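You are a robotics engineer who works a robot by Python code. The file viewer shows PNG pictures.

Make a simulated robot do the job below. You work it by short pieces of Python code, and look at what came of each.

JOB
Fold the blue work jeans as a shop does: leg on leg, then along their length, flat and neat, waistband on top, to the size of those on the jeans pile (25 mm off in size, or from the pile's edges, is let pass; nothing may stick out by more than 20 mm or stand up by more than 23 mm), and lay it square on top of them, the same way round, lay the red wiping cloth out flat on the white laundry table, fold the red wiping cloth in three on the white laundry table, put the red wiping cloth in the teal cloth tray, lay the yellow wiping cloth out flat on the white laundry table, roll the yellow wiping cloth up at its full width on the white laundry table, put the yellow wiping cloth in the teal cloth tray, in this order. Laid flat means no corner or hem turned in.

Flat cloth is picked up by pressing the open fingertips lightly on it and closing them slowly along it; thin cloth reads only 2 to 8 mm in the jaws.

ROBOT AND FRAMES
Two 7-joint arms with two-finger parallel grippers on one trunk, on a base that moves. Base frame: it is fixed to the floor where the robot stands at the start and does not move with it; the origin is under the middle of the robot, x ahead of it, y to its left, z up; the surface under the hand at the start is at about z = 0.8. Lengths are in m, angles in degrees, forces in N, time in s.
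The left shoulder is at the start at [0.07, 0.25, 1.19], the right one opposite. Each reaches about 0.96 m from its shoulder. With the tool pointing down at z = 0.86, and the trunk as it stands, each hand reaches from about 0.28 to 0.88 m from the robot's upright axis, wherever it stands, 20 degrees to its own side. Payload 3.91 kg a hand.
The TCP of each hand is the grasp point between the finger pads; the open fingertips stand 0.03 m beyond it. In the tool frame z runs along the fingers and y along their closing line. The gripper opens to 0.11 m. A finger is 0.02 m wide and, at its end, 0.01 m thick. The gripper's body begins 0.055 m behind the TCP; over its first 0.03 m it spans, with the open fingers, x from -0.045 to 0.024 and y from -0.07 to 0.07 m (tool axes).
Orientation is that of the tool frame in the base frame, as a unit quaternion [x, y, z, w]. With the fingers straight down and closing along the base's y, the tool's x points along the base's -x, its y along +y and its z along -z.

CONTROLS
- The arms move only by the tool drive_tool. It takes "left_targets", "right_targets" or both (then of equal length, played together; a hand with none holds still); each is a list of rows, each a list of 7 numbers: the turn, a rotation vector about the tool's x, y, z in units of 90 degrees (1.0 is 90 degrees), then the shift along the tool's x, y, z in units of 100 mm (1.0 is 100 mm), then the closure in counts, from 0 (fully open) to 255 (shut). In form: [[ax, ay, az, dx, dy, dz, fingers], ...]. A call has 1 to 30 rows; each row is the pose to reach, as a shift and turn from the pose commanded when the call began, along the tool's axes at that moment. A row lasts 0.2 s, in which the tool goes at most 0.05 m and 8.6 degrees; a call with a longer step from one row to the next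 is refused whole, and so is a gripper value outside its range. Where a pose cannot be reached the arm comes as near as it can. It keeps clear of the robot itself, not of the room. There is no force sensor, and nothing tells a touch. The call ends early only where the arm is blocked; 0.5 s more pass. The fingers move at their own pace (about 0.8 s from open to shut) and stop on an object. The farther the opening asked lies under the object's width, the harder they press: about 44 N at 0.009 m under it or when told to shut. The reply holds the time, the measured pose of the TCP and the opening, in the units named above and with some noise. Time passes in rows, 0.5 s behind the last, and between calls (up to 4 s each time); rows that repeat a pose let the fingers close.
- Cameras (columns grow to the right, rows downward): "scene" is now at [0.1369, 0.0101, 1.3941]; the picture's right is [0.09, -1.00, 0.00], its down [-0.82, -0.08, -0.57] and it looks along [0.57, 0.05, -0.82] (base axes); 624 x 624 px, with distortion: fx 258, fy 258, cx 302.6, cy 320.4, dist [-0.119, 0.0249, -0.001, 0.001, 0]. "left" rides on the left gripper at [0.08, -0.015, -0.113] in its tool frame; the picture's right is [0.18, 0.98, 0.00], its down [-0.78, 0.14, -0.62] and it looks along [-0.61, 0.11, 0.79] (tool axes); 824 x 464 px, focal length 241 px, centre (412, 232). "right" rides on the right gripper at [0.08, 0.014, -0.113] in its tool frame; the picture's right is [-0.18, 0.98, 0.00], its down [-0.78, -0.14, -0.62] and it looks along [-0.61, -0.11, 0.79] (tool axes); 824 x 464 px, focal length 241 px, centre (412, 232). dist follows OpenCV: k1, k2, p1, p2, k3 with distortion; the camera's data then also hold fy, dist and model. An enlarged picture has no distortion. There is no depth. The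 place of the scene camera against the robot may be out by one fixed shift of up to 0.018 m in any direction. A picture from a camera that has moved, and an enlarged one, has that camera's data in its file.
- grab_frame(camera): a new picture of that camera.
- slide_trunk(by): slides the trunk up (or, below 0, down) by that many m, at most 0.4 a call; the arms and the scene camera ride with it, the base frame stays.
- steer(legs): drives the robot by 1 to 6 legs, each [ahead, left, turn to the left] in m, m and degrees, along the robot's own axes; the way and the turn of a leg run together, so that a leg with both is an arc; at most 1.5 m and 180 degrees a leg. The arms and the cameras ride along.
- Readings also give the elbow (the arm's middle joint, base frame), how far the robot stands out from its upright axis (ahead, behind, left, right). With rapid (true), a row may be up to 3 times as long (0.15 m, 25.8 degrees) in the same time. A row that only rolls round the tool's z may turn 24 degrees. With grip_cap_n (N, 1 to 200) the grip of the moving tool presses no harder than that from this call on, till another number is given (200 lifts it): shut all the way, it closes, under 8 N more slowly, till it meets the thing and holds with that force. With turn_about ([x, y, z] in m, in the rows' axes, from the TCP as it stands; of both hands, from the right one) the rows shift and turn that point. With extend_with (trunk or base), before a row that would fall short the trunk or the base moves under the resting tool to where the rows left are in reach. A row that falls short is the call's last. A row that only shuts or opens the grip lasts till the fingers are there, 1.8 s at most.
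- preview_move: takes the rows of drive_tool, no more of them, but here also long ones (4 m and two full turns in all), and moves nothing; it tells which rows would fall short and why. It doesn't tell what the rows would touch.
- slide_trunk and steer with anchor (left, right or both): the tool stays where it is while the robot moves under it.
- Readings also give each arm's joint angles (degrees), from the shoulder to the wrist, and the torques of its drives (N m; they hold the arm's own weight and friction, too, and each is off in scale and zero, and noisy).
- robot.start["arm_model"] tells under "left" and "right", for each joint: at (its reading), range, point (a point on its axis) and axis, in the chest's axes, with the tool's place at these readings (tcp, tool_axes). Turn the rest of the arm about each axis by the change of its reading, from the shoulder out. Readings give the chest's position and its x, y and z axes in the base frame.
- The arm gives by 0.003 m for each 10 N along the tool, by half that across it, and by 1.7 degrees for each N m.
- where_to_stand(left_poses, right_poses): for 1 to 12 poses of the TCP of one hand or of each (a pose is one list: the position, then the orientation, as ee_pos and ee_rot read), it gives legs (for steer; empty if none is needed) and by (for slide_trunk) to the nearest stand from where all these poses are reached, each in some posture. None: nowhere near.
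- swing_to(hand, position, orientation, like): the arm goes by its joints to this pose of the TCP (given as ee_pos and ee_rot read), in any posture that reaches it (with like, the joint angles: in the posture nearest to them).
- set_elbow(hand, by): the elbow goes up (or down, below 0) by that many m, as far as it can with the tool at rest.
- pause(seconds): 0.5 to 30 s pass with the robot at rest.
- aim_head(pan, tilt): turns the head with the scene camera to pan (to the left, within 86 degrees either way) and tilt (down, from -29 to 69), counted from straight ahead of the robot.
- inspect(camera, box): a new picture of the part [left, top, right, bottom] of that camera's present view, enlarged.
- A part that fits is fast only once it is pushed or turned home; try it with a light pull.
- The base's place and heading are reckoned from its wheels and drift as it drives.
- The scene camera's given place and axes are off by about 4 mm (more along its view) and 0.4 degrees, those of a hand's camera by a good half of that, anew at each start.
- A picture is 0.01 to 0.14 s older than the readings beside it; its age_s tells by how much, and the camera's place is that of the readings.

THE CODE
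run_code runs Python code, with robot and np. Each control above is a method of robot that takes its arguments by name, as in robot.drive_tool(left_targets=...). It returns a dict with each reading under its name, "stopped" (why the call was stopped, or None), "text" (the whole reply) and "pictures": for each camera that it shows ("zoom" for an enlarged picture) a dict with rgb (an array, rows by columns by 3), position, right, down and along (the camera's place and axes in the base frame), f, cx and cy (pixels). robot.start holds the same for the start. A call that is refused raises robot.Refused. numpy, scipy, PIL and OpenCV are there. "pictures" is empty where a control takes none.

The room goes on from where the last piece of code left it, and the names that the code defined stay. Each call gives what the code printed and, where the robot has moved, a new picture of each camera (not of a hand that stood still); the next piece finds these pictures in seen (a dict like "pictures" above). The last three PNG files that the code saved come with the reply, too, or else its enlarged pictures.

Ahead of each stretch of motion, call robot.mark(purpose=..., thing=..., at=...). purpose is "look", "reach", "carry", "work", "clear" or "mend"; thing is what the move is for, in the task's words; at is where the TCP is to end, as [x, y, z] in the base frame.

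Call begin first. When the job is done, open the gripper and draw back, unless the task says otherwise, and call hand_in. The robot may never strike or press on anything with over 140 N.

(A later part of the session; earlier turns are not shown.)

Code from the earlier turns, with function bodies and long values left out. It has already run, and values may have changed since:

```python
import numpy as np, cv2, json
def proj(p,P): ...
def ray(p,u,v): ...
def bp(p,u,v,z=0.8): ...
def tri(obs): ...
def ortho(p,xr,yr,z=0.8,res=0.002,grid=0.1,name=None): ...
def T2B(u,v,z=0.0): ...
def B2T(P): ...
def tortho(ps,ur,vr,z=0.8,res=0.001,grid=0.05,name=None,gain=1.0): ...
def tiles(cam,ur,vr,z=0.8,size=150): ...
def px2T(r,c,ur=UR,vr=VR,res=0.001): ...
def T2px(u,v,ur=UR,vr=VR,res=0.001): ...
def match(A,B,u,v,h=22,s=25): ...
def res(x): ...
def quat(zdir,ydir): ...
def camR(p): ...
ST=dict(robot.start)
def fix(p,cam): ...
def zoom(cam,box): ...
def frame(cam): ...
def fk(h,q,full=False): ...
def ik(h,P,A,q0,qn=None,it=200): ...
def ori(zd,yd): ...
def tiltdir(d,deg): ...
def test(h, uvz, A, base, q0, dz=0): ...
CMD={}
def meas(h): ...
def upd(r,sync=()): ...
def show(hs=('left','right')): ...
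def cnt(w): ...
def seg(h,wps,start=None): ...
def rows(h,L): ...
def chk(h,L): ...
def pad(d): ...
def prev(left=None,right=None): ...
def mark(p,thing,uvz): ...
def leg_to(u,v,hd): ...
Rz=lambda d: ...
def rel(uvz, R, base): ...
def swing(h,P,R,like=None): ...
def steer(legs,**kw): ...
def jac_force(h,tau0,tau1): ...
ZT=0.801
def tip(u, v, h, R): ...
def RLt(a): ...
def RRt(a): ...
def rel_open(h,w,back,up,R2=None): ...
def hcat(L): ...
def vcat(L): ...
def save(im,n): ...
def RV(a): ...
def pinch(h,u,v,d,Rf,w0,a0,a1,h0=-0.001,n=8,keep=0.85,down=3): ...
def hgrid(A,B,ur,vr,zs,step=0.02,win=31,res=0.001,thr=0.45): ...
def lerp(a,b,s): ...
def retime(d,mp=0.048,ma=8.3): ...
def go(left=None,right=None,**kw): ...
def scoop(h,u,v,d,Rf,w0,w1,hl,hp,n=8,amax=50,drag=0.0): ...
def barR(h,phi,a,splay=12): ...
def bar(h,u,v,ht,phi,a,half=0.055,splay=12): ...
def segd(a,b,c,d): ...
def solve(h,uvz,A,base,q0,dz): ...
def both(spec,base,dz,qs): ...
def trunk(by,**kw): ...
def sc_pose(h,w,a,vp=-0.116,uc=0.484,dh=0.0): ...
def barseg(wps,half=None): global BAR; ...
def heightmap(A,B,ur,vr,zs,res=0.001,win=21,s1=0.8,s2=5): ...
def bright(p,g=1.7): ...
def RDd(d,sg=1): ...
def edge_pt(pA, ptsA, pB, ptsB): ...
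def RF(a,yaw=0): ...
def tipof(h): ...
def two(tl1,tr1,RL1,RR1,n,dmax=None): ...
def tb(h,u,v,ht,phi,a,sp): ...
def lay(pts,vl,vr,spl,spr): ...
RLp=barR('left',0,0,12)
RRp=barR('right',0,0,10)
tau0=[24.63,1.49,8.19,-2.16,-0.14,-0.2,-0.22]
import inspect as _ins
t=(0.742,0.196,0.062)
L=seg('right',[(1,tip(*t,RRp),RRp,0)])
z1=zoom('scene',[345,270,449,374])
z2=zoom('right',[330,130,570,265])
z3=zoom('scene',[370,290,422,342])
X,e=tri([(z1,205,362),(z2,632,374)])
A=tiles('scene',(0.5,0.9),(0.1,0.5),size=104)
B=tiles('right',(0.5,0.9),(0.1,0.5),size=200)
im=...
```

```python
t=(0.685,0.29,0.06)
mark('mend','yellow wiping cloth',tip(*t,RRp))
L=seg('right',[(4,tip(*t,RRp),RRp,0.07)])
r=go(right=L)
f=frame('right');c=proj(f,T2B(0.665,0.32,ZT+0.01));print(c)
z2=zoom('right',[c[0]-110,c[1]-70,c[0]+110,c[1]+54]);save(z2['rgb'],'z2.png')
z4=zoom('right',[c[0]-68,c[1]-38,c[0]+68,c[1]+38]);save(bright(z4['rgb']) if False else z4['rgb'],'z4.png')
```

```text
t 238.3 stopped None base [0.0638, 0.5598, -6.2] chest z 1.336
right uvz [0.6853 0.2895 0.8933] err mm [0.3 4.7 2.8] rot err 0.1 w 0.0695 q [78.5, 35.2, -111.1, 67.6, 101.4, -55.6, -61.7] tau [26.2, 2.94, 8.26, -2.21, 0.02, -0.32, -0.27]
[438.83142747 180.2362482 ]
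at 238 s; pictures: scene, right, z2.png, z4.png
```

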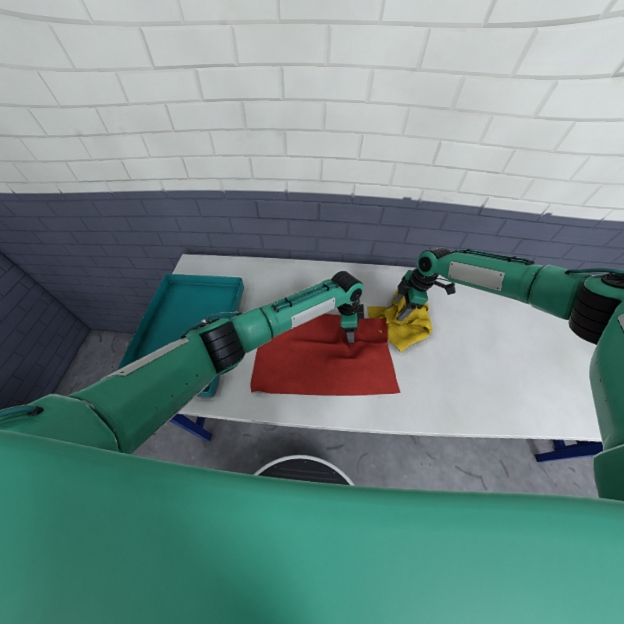

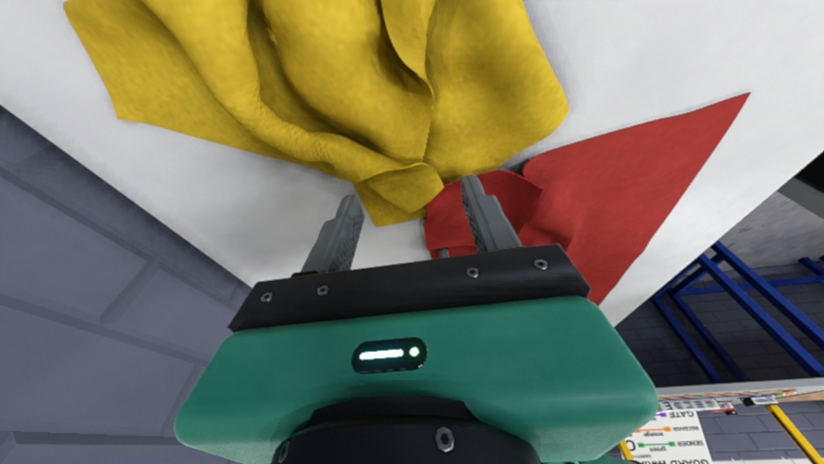

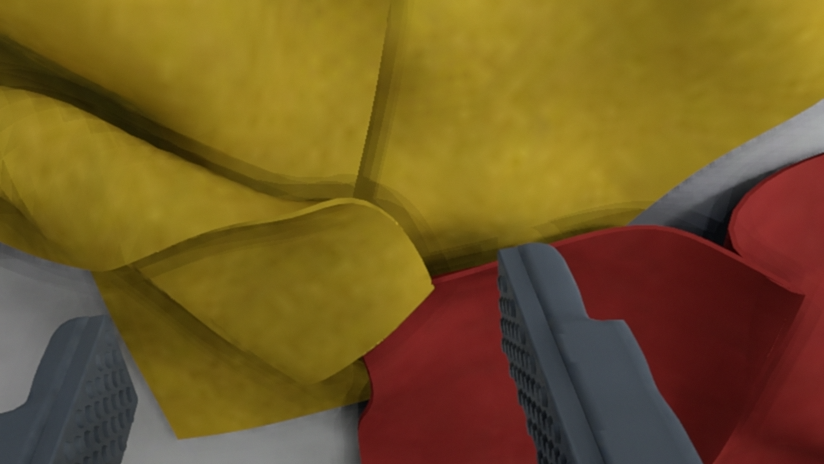

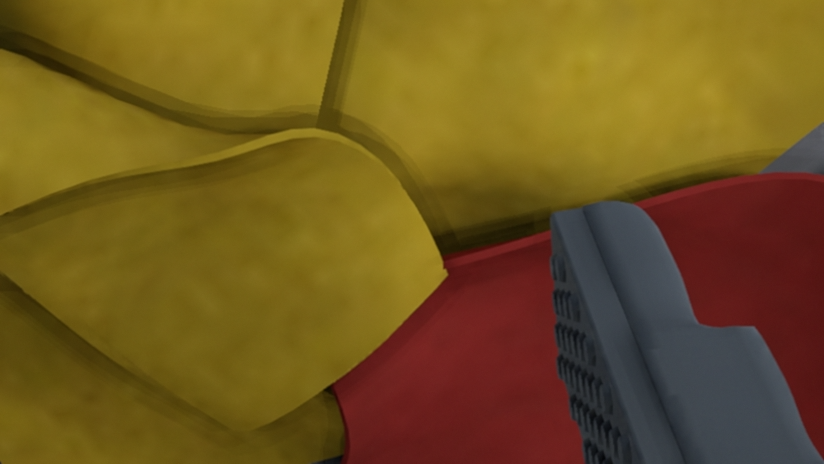

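```python
for n,o in {'tip':[(z3,190,390),(z4,445,272)],'redc':[(z3,190,331),(z4,335,385)],'farfold':[(z3,133,277),(z4,245,430)],'ycorner':[(z1,128,221),(z2,178,438)],'yc2':[(z1,328,484),(f,568,108)],'yc3':[(z1,345,60),(f,66,2)]}.items():
    X,e=tri(o);print(n,B2T(X).round(4),np.round(e,4))
print(edge_pt(z2,[(425,265),(400,220),(350,200),(280,220),(200,235),(140,262)],z3,[(190,390),(230,388),(270,372),(300,335),(322,280),(330,220),(322,185),(300,178)]))
```

```text
tip [0.6603 0.3217 0.8169] [0.002 0.002]
redc [0.6756 0.3252 0.8308] [0.0055 0.0055]
farfold [0.6933 0.3377 0.8268] [0.0021 0.0021]
ycorner [0.7405 0.3778 0.799 ] [0.0022 0.0022]
yc2 [0.5595 0.2781 0.801 ] [0.0027 0.0027]
yc3 [1.0331 0.1514 0.6409] [0.0139 0.0139]
[(array([0.665, 0.295, 0.846]), 0.0001), (array([0.668, 0.294, 0.831]), 0.0), (array([0.677, 0.289, 0.829]), 0.0), (array([0.691, 0.285, 0.838]), 0.0001), (array([0.707, 0.282, 0.842]), 0.0001), (array([0.72 , 0.286, 0.842]), 0.0)]
at 238 s; pictures: none, as the robot has not moved
```

```python
mark('mend','yellow wiping cloth',tip(0.69,0.296,0.012,RRp))
L=seg('right',[(2,tip(0.698,0.296,0.05,RRp),RRp,0.105),(3,tip(0.698,0.296,0.011,RRp),RRp,0.105),(5,tip(0.685,0.296,0.011,RRp),RRp,0.0),(2,None,None,0.0)])
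r=go(right=L)
f=frame('right');c=proj(f,T2B(0.68,0.30,ZT+0.02));print(c)
z2=zoom('right',[c[0]-110,c[1]-70,c[0]+110,c[1]+54]);save(z2['rgb'],'z2.png')
z3=zoom('scene',[355,280,425,350]);save(z3['rgb'],'z3.png')
tauR=np.array(ST['right_joint torques'])
```

```text
t 241.2 stopped None base [0.0638, 0.5598, -6.2] chest z 1.3351
right uvz [0.6853 0.2948 0.8453] err mm [0.3 4.  3.8] rot err 0.2 w 0.0064 q [73.9, 31.9, -111.0, 61.9, 101.6, -52.7, -64.0] tau [24.51, 3.48, 6.61, -2.1, -0.03, -0.29, -0.12]
[424.11134883 205.00212692]
at 241 s; pictures: scene, right, z2.png, z3.png
```

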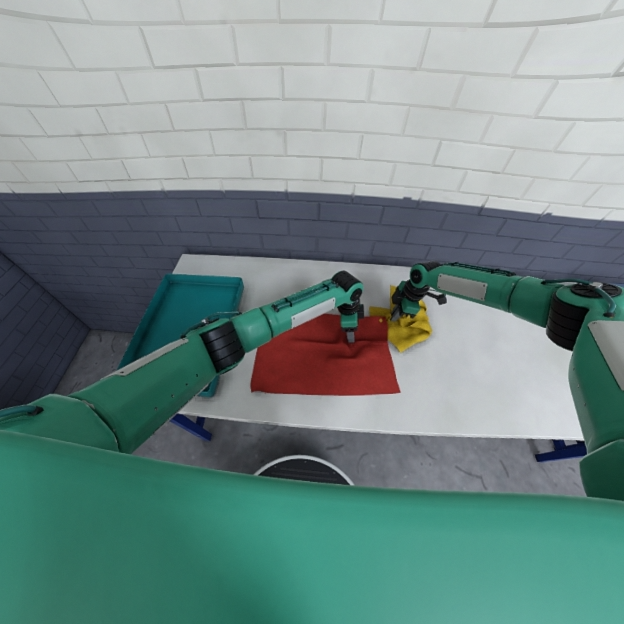

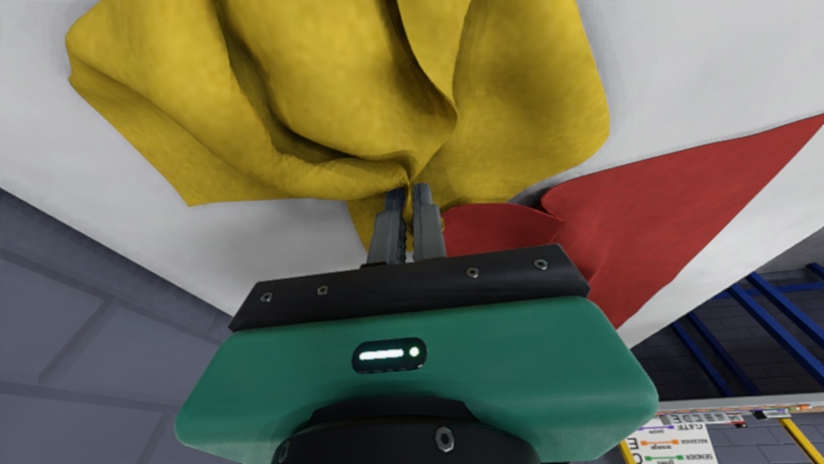

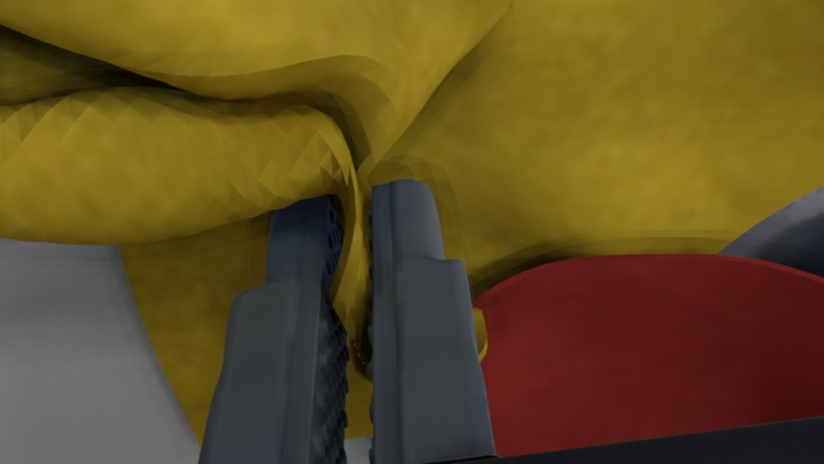

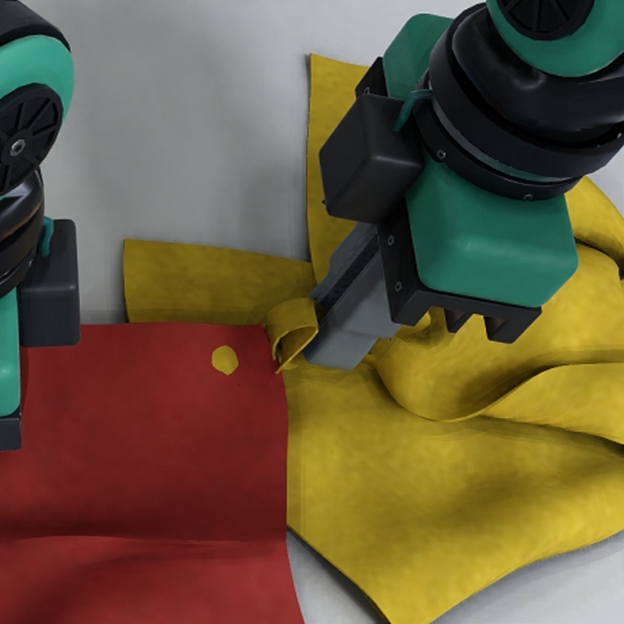

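```python
def pullto(t,n=3,R=None,look=True,**kw):
    R=CMD['right'][1] if R is None else R
    mark('mend','yellow wiping cloth',tip(*t,R))
    r=go(right=seg('right',[(n,tip(*t,R),R,None)]),**kw)
    F=jac_force('right',tauR,ST['right_joint torques']);print('F',F.round(1),np.linalg.norm(F).round(1),'w',ST['right_gripper_width'])
    global z2,z3
    if look:
        f=frame('right');c=proj(f,T2B(t[0],t[1]+0.015,ZT+t[2]+0.005))
        z2=zoom('right',[c[0]-110,c[1]-70,c[0]+110,c[1]+54]);save(z2['rgb'],'z2.png')
        z3=zoom('scene',[355,275,425,345]);save(z3['rgb'],'z3.png')
pullto((0.712,0.262,0.022),4)
```

```text
t 242.5 stopped None base [0.0637, 0.5598, -6.2] chest z 1.335
right uvz [0.7104 0.2619 0.853 ] err mm [-1.6  5.2  0.5] rot err 0.3 w 0.0039 q [73.0, 31.3, -107.8, 53.9, 104.5, -56.5, -72.2] tau [28.12, 5.83, 6.0, -4.23, -0.69, 0.02, -0.11]
F [-2.5  3.7 -2.9] 5.3 w 0.0039
at 243 s; pictures: scene, right, z2.png, z3.png
```

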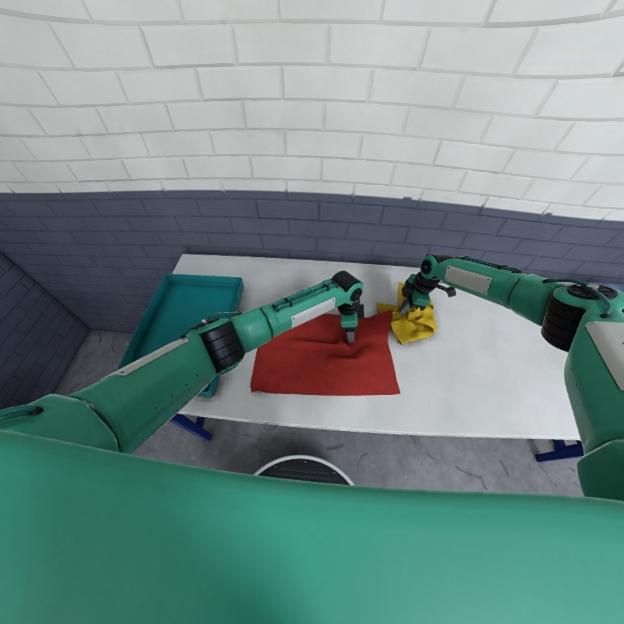

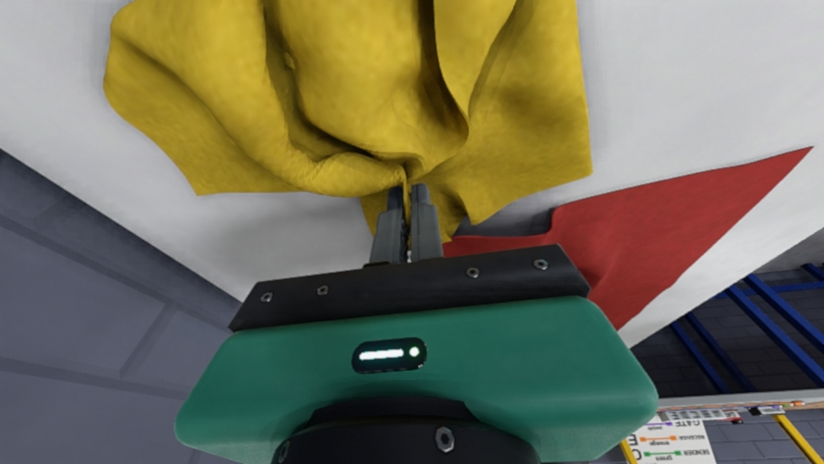

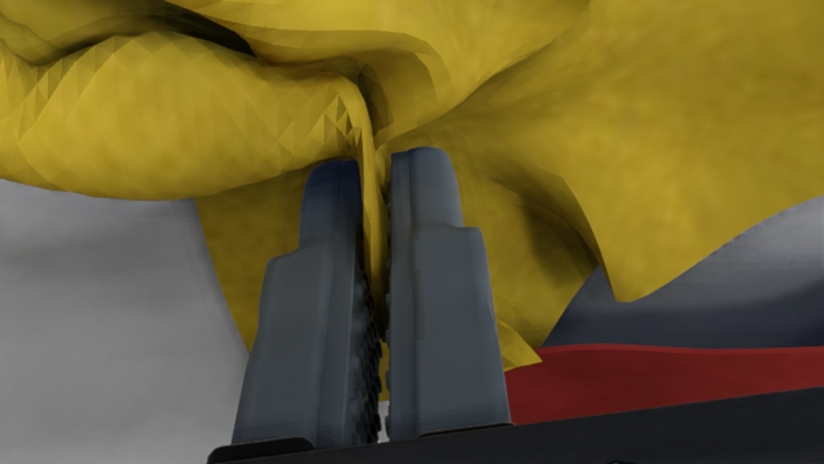

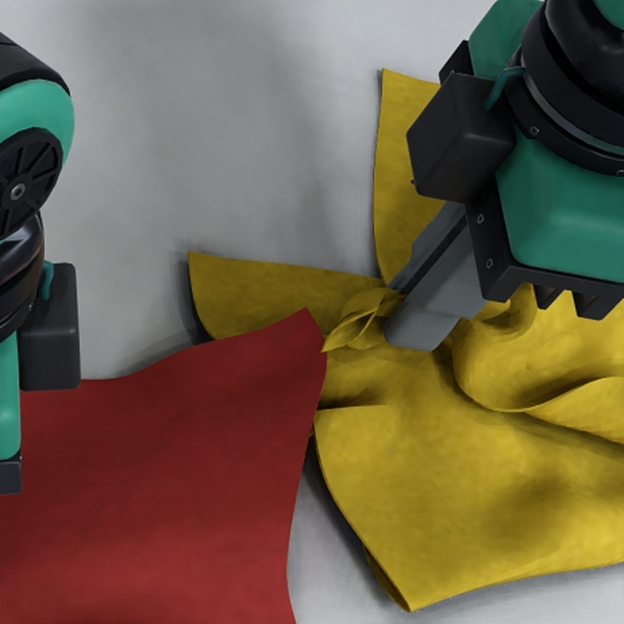

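```python
pullto((0.722,0.242,0.024),2)
```

```text
t 243.6 stopped None base [0.0637, 0.5598, -6.2] chest z 1.335
right uvz [0.7203 0.2436 0.8546] err mm [-1.7  6.8  0.1] rot err 0.5 w 0.0039 q [72.3, 31.0, -106.1, 50.1, 105.8, -58.2, -76.4] tau [30.82, 9.66, 5.98, -6.22, -1.58, 0.38, 0.0]
F [-3.6  8.6 -6.2] 11.2 w 0.0039
at 244 s; pictures: scene, right, z2.png, z3.png
```

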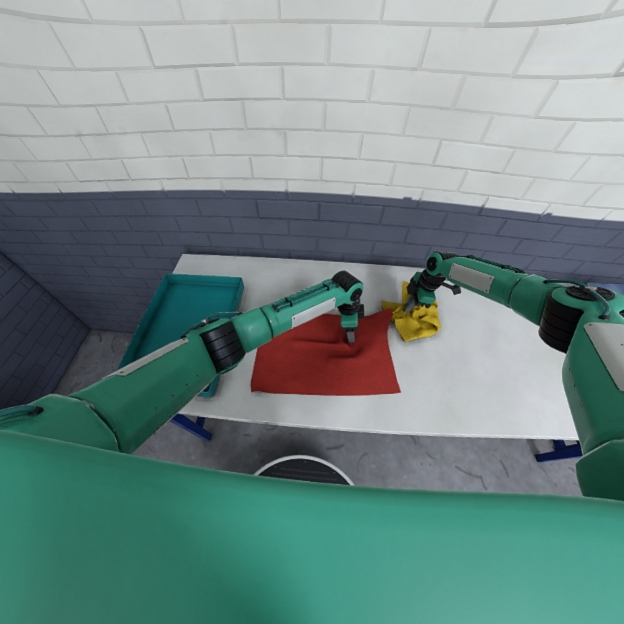

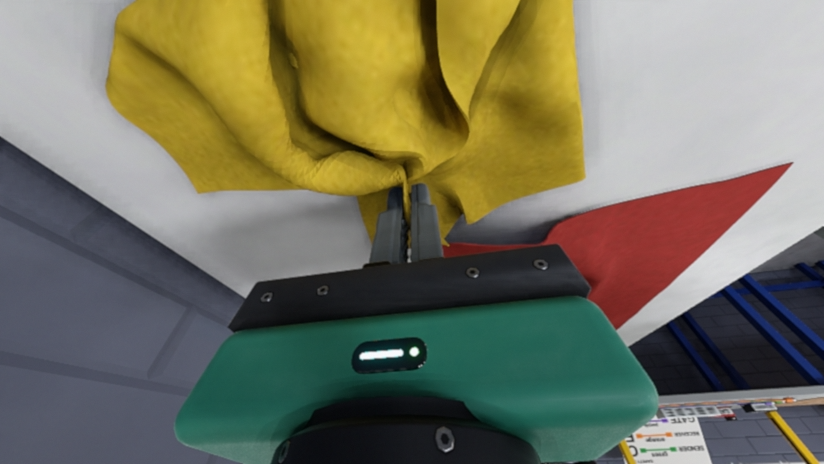

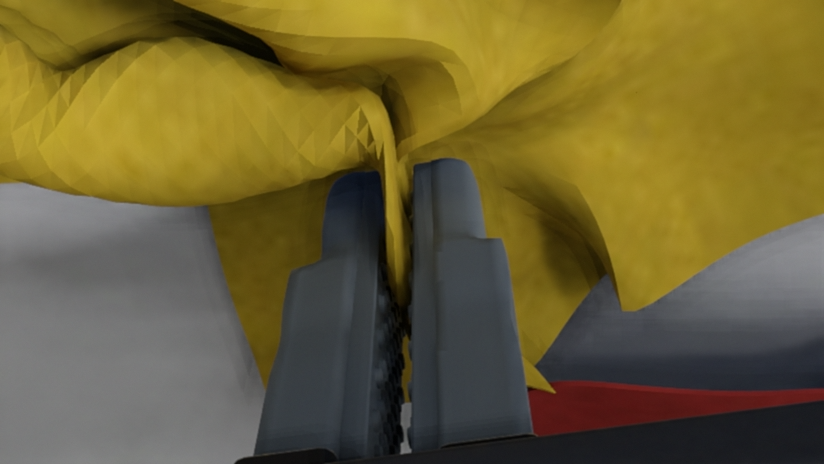

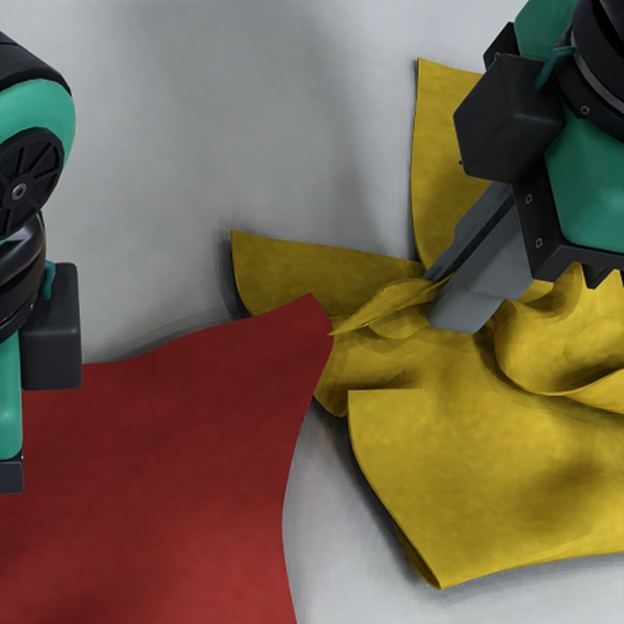

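```python
pullto((0.735,0.215,0.027),2)
```

```text
t 244.6 stopped None base [0.0638, 0.5598, -6.2] chest z 1.3339
right uvz [0.7329 0.2195 0.8577] err mm [-2.1  9.7  0.2] rot err 1.0 w 0.0039 q [72.4, 30.2, -106.3, 44.1, 109.4, -60.0, -82.4] tau [33.06, 13.33, 4.95, -9.34, -2.48, 0.9, 0.01]
F [-7.2 13.9 -6.6] 17.0 w 0.0039
at 245 s; pictures: scene, right, z2.png, z3.png
```

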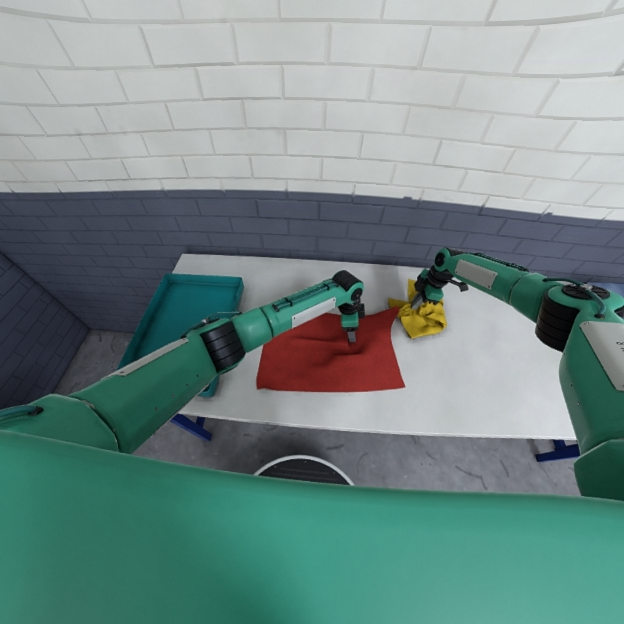

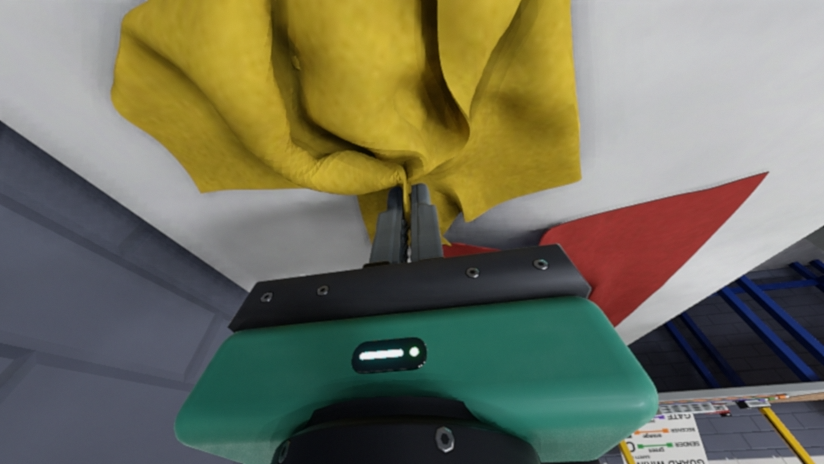

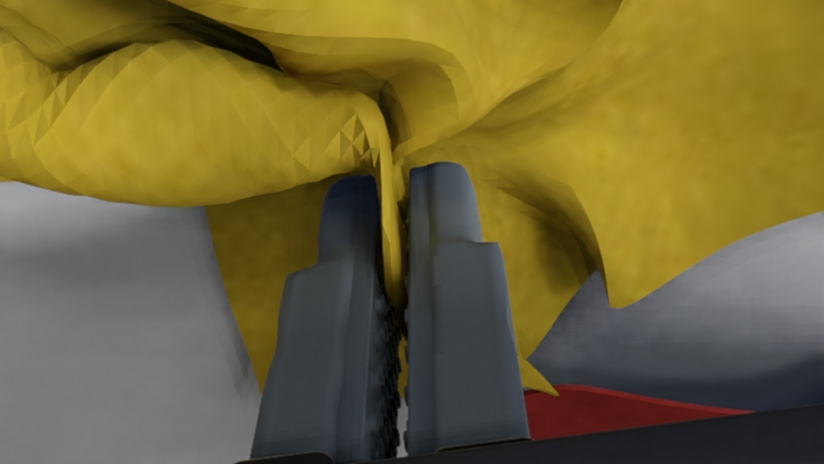

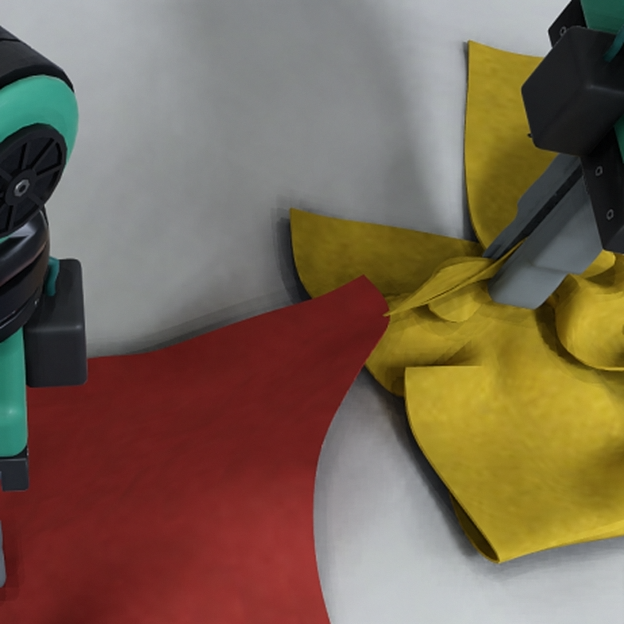

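```python
RL2=barR('left',20,0,18); RR2=barR('right',10,0,16)
tl=(0.672,0.352,0.05);tr=(0.722,0.238,0.027)
mark('mend','red wiping cloth',tip(*tl,RL2))
Rr=seg('right',[(2,tip(0.718,0.248,0.027,RRp),RRp,None),(2,None,None,None),(3,tip(*tr,RR2),RR2,None)])
Ll=seg('left',[(2,tip(0.624,0.442,-0.002,RLp),RLp,None),(2,tip(0.626,0.438,0.045,RLp),RLp,0.08),(3,tip(*tl,RL2),RL2,0.10)])
r=prev(Ll,Rr)
if 'every row' in r['text']:
    r=go(Ll,Rr)
    A=tiles('scene',(0.55,0.8),(0.18,0.45),size=104);B=tiles('left',(0.55,0.8),(0.18,0.45),size=200)
    im=hcat([tortho(A,(0.55,0.8),(0.18,0.48),ZT+0.015,0.0005,0.02,gain=1.3),tortho(B,(0.55,0.8),(0.18,0.48),ZT+0.015,0.0005,0.02,gain=1.3)]);save(im,'o.png')
```

```text
{'left': (np.float64(0.0451), np.float64(7.0)), 'right': (np.float64(0.0255), np.float64(3.9))} 7
every row is in reach
t 247.3 stopped None base [0.0638, 0.5598, -6.2] chest z 1.3355
left uvz [0.6714 0.3621 0.8788] err mm [ 2.5  1.4 -0.7] rot err 0.1 w 0.0995 q [54.6, -16.4, -61.1, 36.7, 47.0, -65.9, -24.5] tau [24.8, -8.66, 3.28, 6.72, -0.09, 0.47, 0.06]
right uvz [0.7237 0.2326 0.8575] err mm [0.3 2.7 0.7] rot err 0.4 w 0.0038 q [70.3, 30.8, -101.7, 44.3, 111.1, -62.5, -93.8] tau [26.43, 4.95, 5.87, -2.69, 0.01, -0.29, -0.28]
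at 247 s; pictures: scene, right, left, o.png
```

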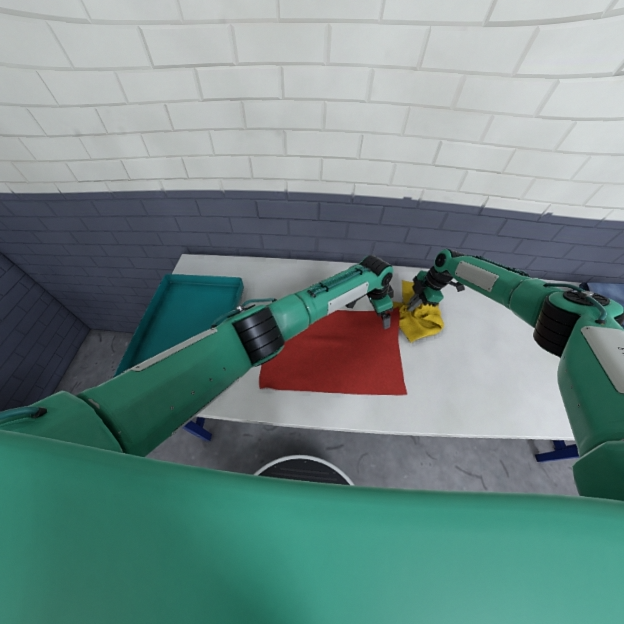

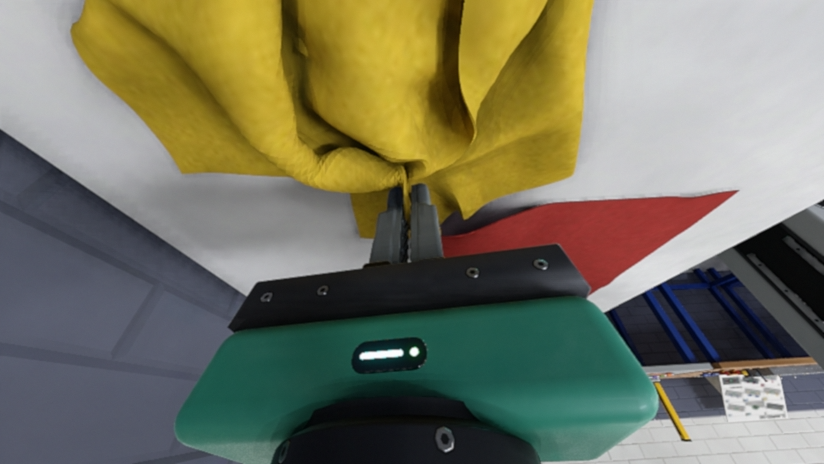

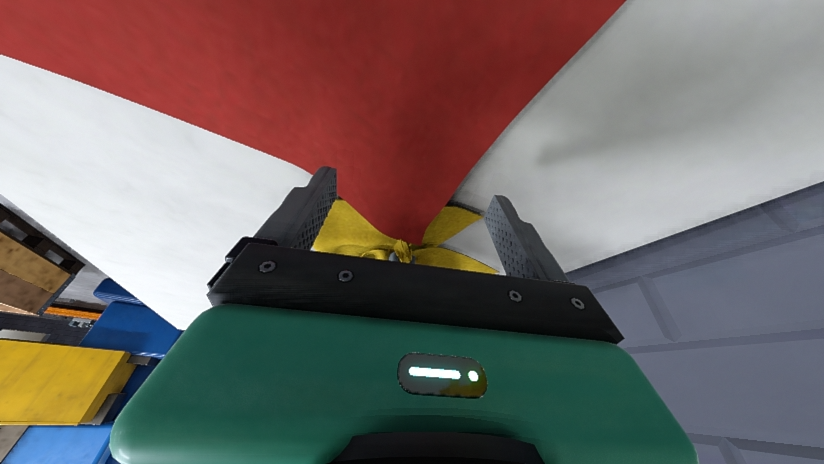

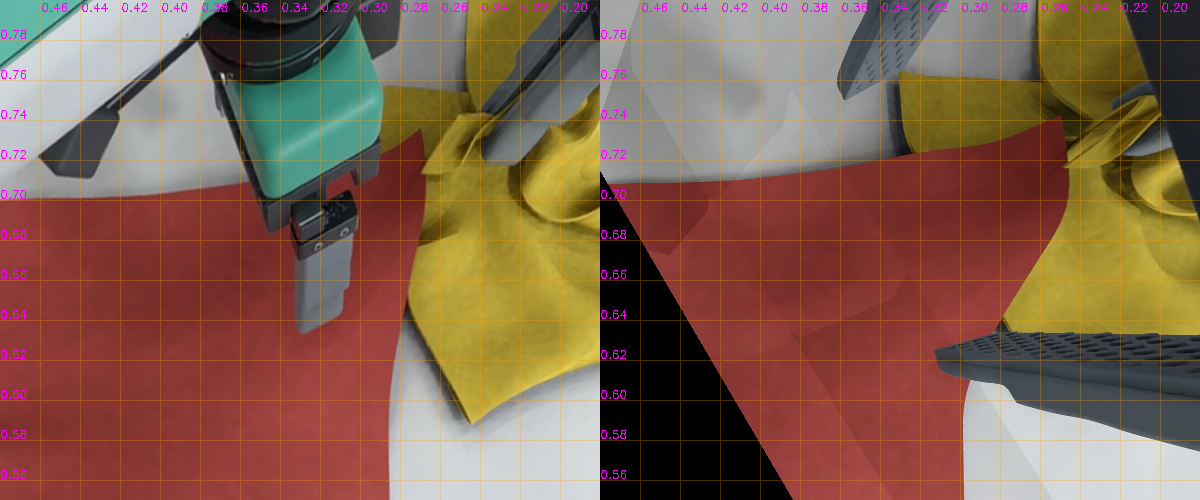

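```python
zl=zoom('left',[340,200,477,277]);save(zl['rgb'],'zl.png')
z3=zoom('scene',[370,280,430,340]);save(z3['rgb'],'z3.png')
hgrid(A,B,(0.60,0.76),(0.24,0.42),np.arange(ZT-0.002,ZT+0.05,0.002))
```

```text
u\v   0.41  0.39  0.37  0.35  0.33  0.31  0.29  0.27  0.25
0.75     .     .     .     .     .     .     .     .     .
0.73     .     .     .     .     .     .     .     .     .
0.71     .     .     .     .     .     .     .     .     .
0.69     .     .     .    38     .     .    32     .     .
0.67     .     .    -2    -2     .     .     .     .     .
0.65     .     .    -2     0     .     .     .     6    12
0.63     .     .    -2     0     .     .     .     .     .
0.61     .     .     .    -2    -2     0     0     .     .
at 247 s; pictures: zl.png, z3.png
```

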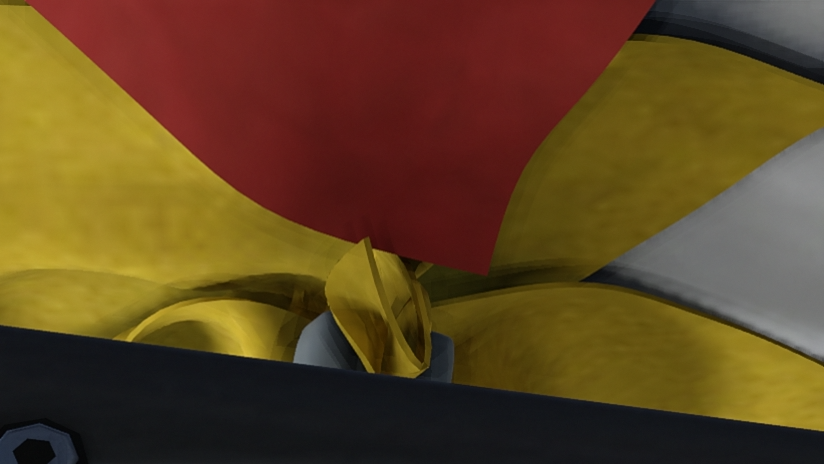

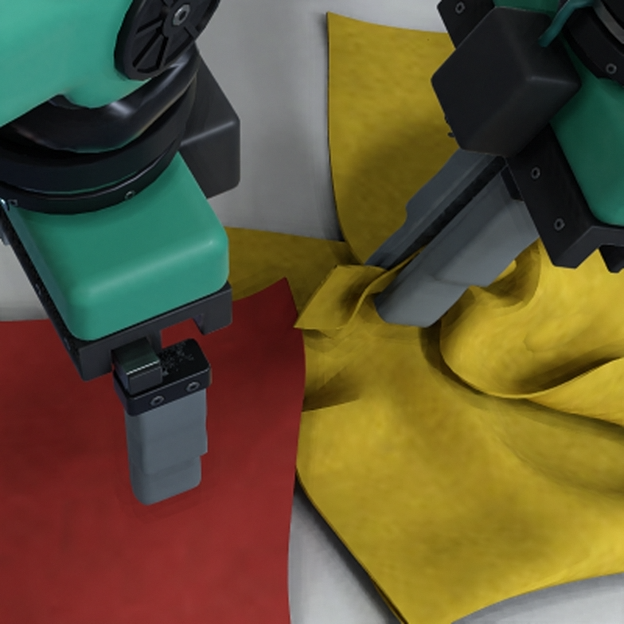

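```python
X,e=tri([(zl,367,238),(z3,295,326)]);print(B2T(X),e)
X,e=tri([(zl,488,275),(z3,287,277)]);print(B2T(X),e)
tr=(0.718,0.242,0.075)
mark('mend','yellow wiping cloth',tip(*tr,RR2))
r=go(right=seg('right',[(3,tip(*tr,RR2),RR2,None)]))
zl=zoom('left',[290,150,530,285]);save(zl['rgb'],'zl.png')
z3=zoom('scene',[360,275,440,355]);save(z3['rgb'],'z3.png')
```

```text
[0.70287714 0.27593094 0.83353029] [0.0017801104501731667, 0.0017801104501730847]
[0.72591055 0.27566439 0.83229984] [0.002248957536457492, 0.002248957536457348]
t 248.4 stopped None base [0.0638, 0.5598, -6.2] chest z 1.3352
right uvz [0.7193 0.2375 0.906 ] err mm [-0.2  3.7  1.2] rot err 0.4 w 0.0038 q [75.4, 35.0, -103.4, 53.6, 110.3, -63.7, -88.0] tau [26.26, 3.17, 6.78, -2.22, 0.08, -0.33, -0.25]
at 249 s; pictures: scene, right, zl.png, z3.png
```

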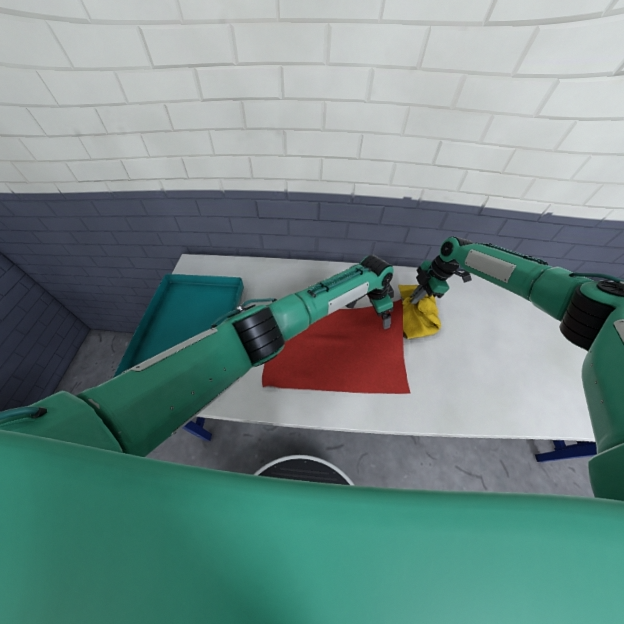

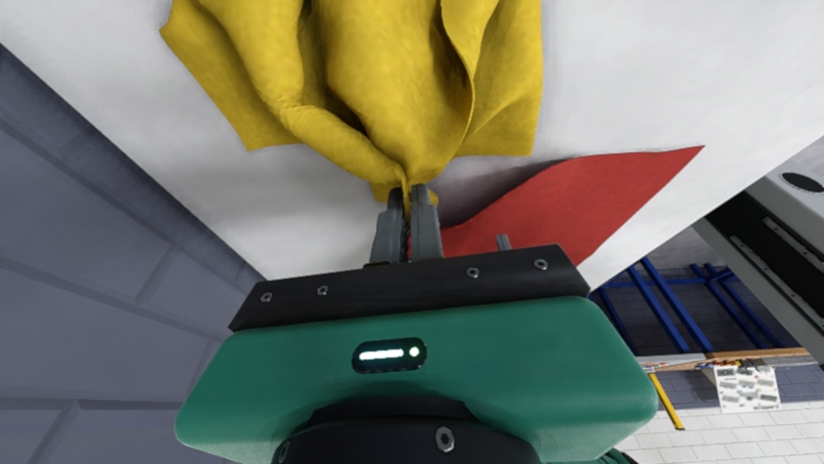

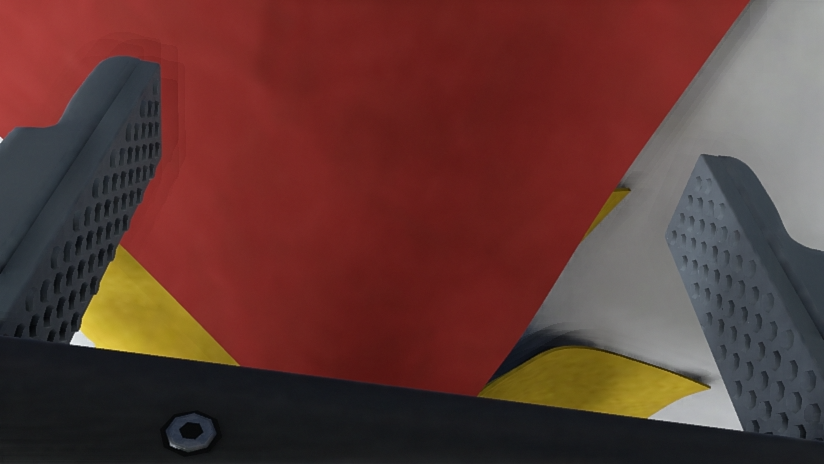

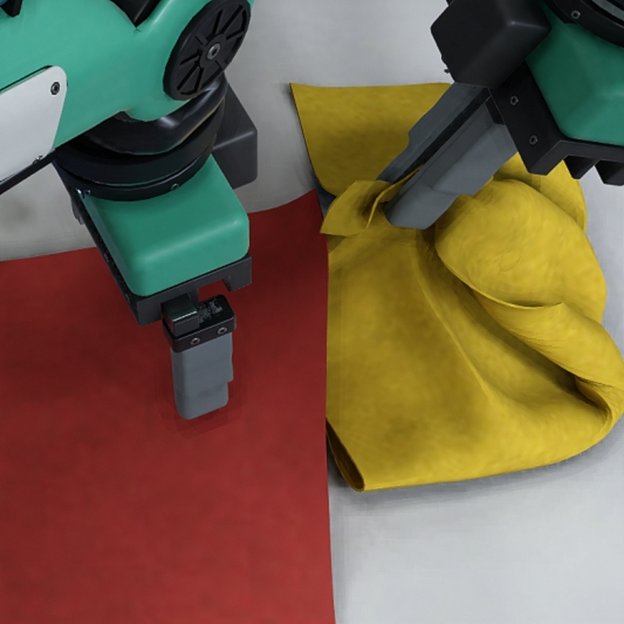

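```python
RL2=barR('left',25,0,18)
tl=(0.686,0.318,0.022)
mark('mend','red wiping cloth',tip(*tl,RL2))
Ll=seg('left',[(2,tip(0.686,0.335,0.042,RL2),RL2,0.11),(2,tip(*tl,RL2),RL2,0.11),(6,tip(0.684,0.318,0.024,RL2),RL2,0.0),(2,None,None,0.0)])
r=prev(Ll)
if 'every row' in r['text']:
    r=go(Ll)
    tauL=np.array(ST['left_joint torques'])
    zl=zoom('left',[290,130,530,265]);save(zl['rgb'],'zl.png')
    z3=zoom('scene',[360,275,440,355]);save(z3['rgb'],'z3.png')
    z2=zoom('right',[330,140,550,264]);save(z2['rgb'],'z2.png')
```

```text
{'left': (np.float64(0.0156), np.float64(2.5))} 12
left hand would fall short: row 2, 3, 4, 5, 6, 7, 8, 9, 10, 11, 12 (row 2: the arm would meet the robot's body; short by 0.011 m and 3.0 degrees; the last pose is in reach with the trunk moved by -0.05 m; with extend_with the robot looks for a place from which the rows are in reach)
at 249 s; pictures: scene
```

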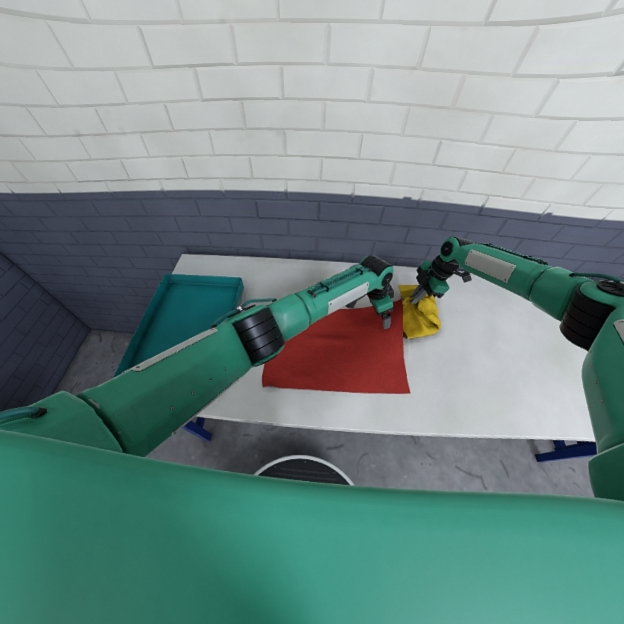

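```python
for sp,ti in((28,0),(35,0),(28,8),(35,10)):
    RL2=barR('left',25,ti,sp)
    Ll=seg('left',[(2,tip(0.686,0.335,0.042,RL2),RL2,0.11),(2,tip(*tl,RL2),RL2,0.11),(6,tip(0.684,0.318,0.024,RL2),RL2,0.0),(2,None,None,0.0)])
    print(sp,ti);r=prev(Ll)
```

```text
28 0
{'left': (np.float64(0.0156), np.float64(5.6))} 12
every row is in reach
35 0
{'left': (np.float64(0.0156), np.float64(8.9))} 12
every row is in reach
28 8
{'left': (np.float64(0.0157), np.float64(6.7))} 12
every row is in reach
35 10
{'left': (np.float64(0.0157), np.float64(10.0))} 12
every row is in reach
at 249 s; pictures: scene
```

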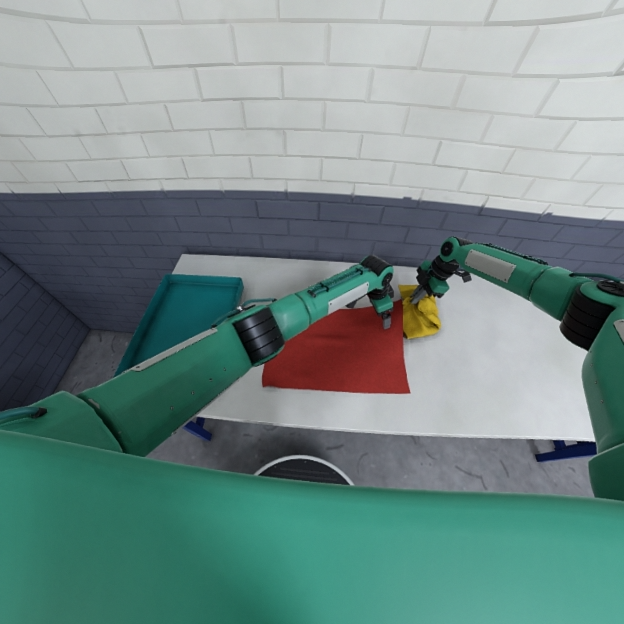

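```python
RL2=barR('left',25,0,28)
tl=(0.688,0.312,0.022)
mark('mend','red wiping cloth',tip(*tl,RL2))
Ll=seg('left',[(2,tip(0.686,0.333,0.042,RL2),RL2,0.11),(2,tip(*tl,RL2),RL2,0.11),(6,tip(0.686,0.312,0.024,RL2),RL2,0.0),(2,None,None,0.0)])
r=prev(Ll)
if 'every row' in r['text']:
    r=go(Ll)
    tauL=np.array(ST['left_joint torques'])
    zl=zoom('left',[290,130,530,265]);save(zl['rgb'],'zl.png')
    z3=zoom('scene',[360,275,440,355]);save(z3['rgb'],'z3.png')
    z2=zoom('right',[330,140,550,264]);save(z2['rgb'],'z2.png')
```

```text
{'left': (np.float64(0.0173), np.float64(5.6))} 12
left hand would fall short: row 4 (row 4: the arm would meet the robot's body; short by 0.012 m and 0.0 degrees; another posture of the arm reaches the last pose; with extend_with the robot looks for a place from which the rows are in reach)
at 249 s; pictures: scene
```

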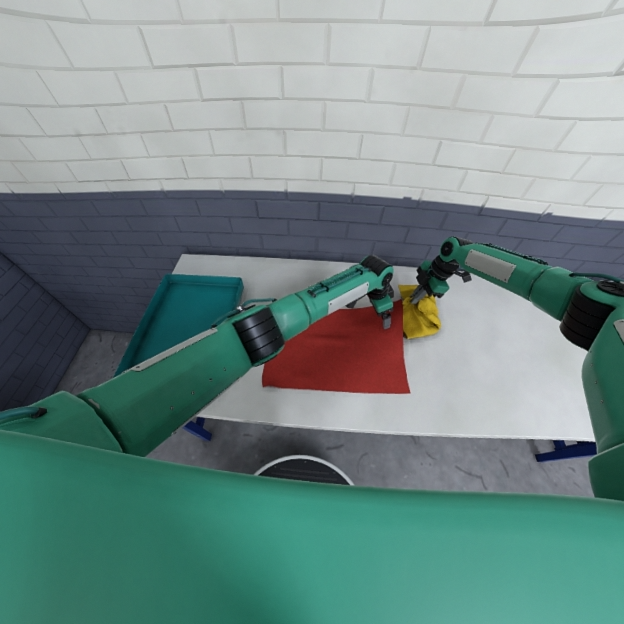

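```python
RL2=barR('left',25,3,34)
tl=(0.688,0.311,0.023)
mark('mend','red wiping cloth',tip(*tl,RL2))
Ll=seg('left',[(2,tip(0.686,0.333,0.042,RL2),RL2,0.11),(2,tip(*tl,RL2),RL2,0.11),(6,tip(0.686,0.311,0.024,RL2),RL2,0.0),(2,None,None,0.0)])
r=prev(Ll)
if 'every row' in r['text']:
    r=go(Ll)
    tauL=np.array(ST['left_joint torques'])
    zl=zoom('left',[290,130,530,265]);save(zl['rgb'],'zl.png')
    z3=zoom('scene',[360,275,440,355]);save(z3['rgb'],'z3.png')
    z2=zoom('right',[330,140,550,264]);save(z2['rgb'],'z2.png')
```

```text
{'left': (np.float64(0.0173), np.float64(8.4))} 12
every row is in reach
t 255.1 stopped None base [0.0638, 0.5598, -6.2] chest z 1.3353
left uvz [0.6782 0.3272 0.8502] err mm [0.5 1.5 0.4] rot err 0.3 w 0.0022 q [48.9, -16.8, -58.8, 36.0, 44.1, -46.1, -24.0] tau [24.35, -9.54, 3.17, 7.36, -0.04, 0.72, 0.1]
at 255 s; pictures: scene, left, zl.png, z3.png, z2.png
```

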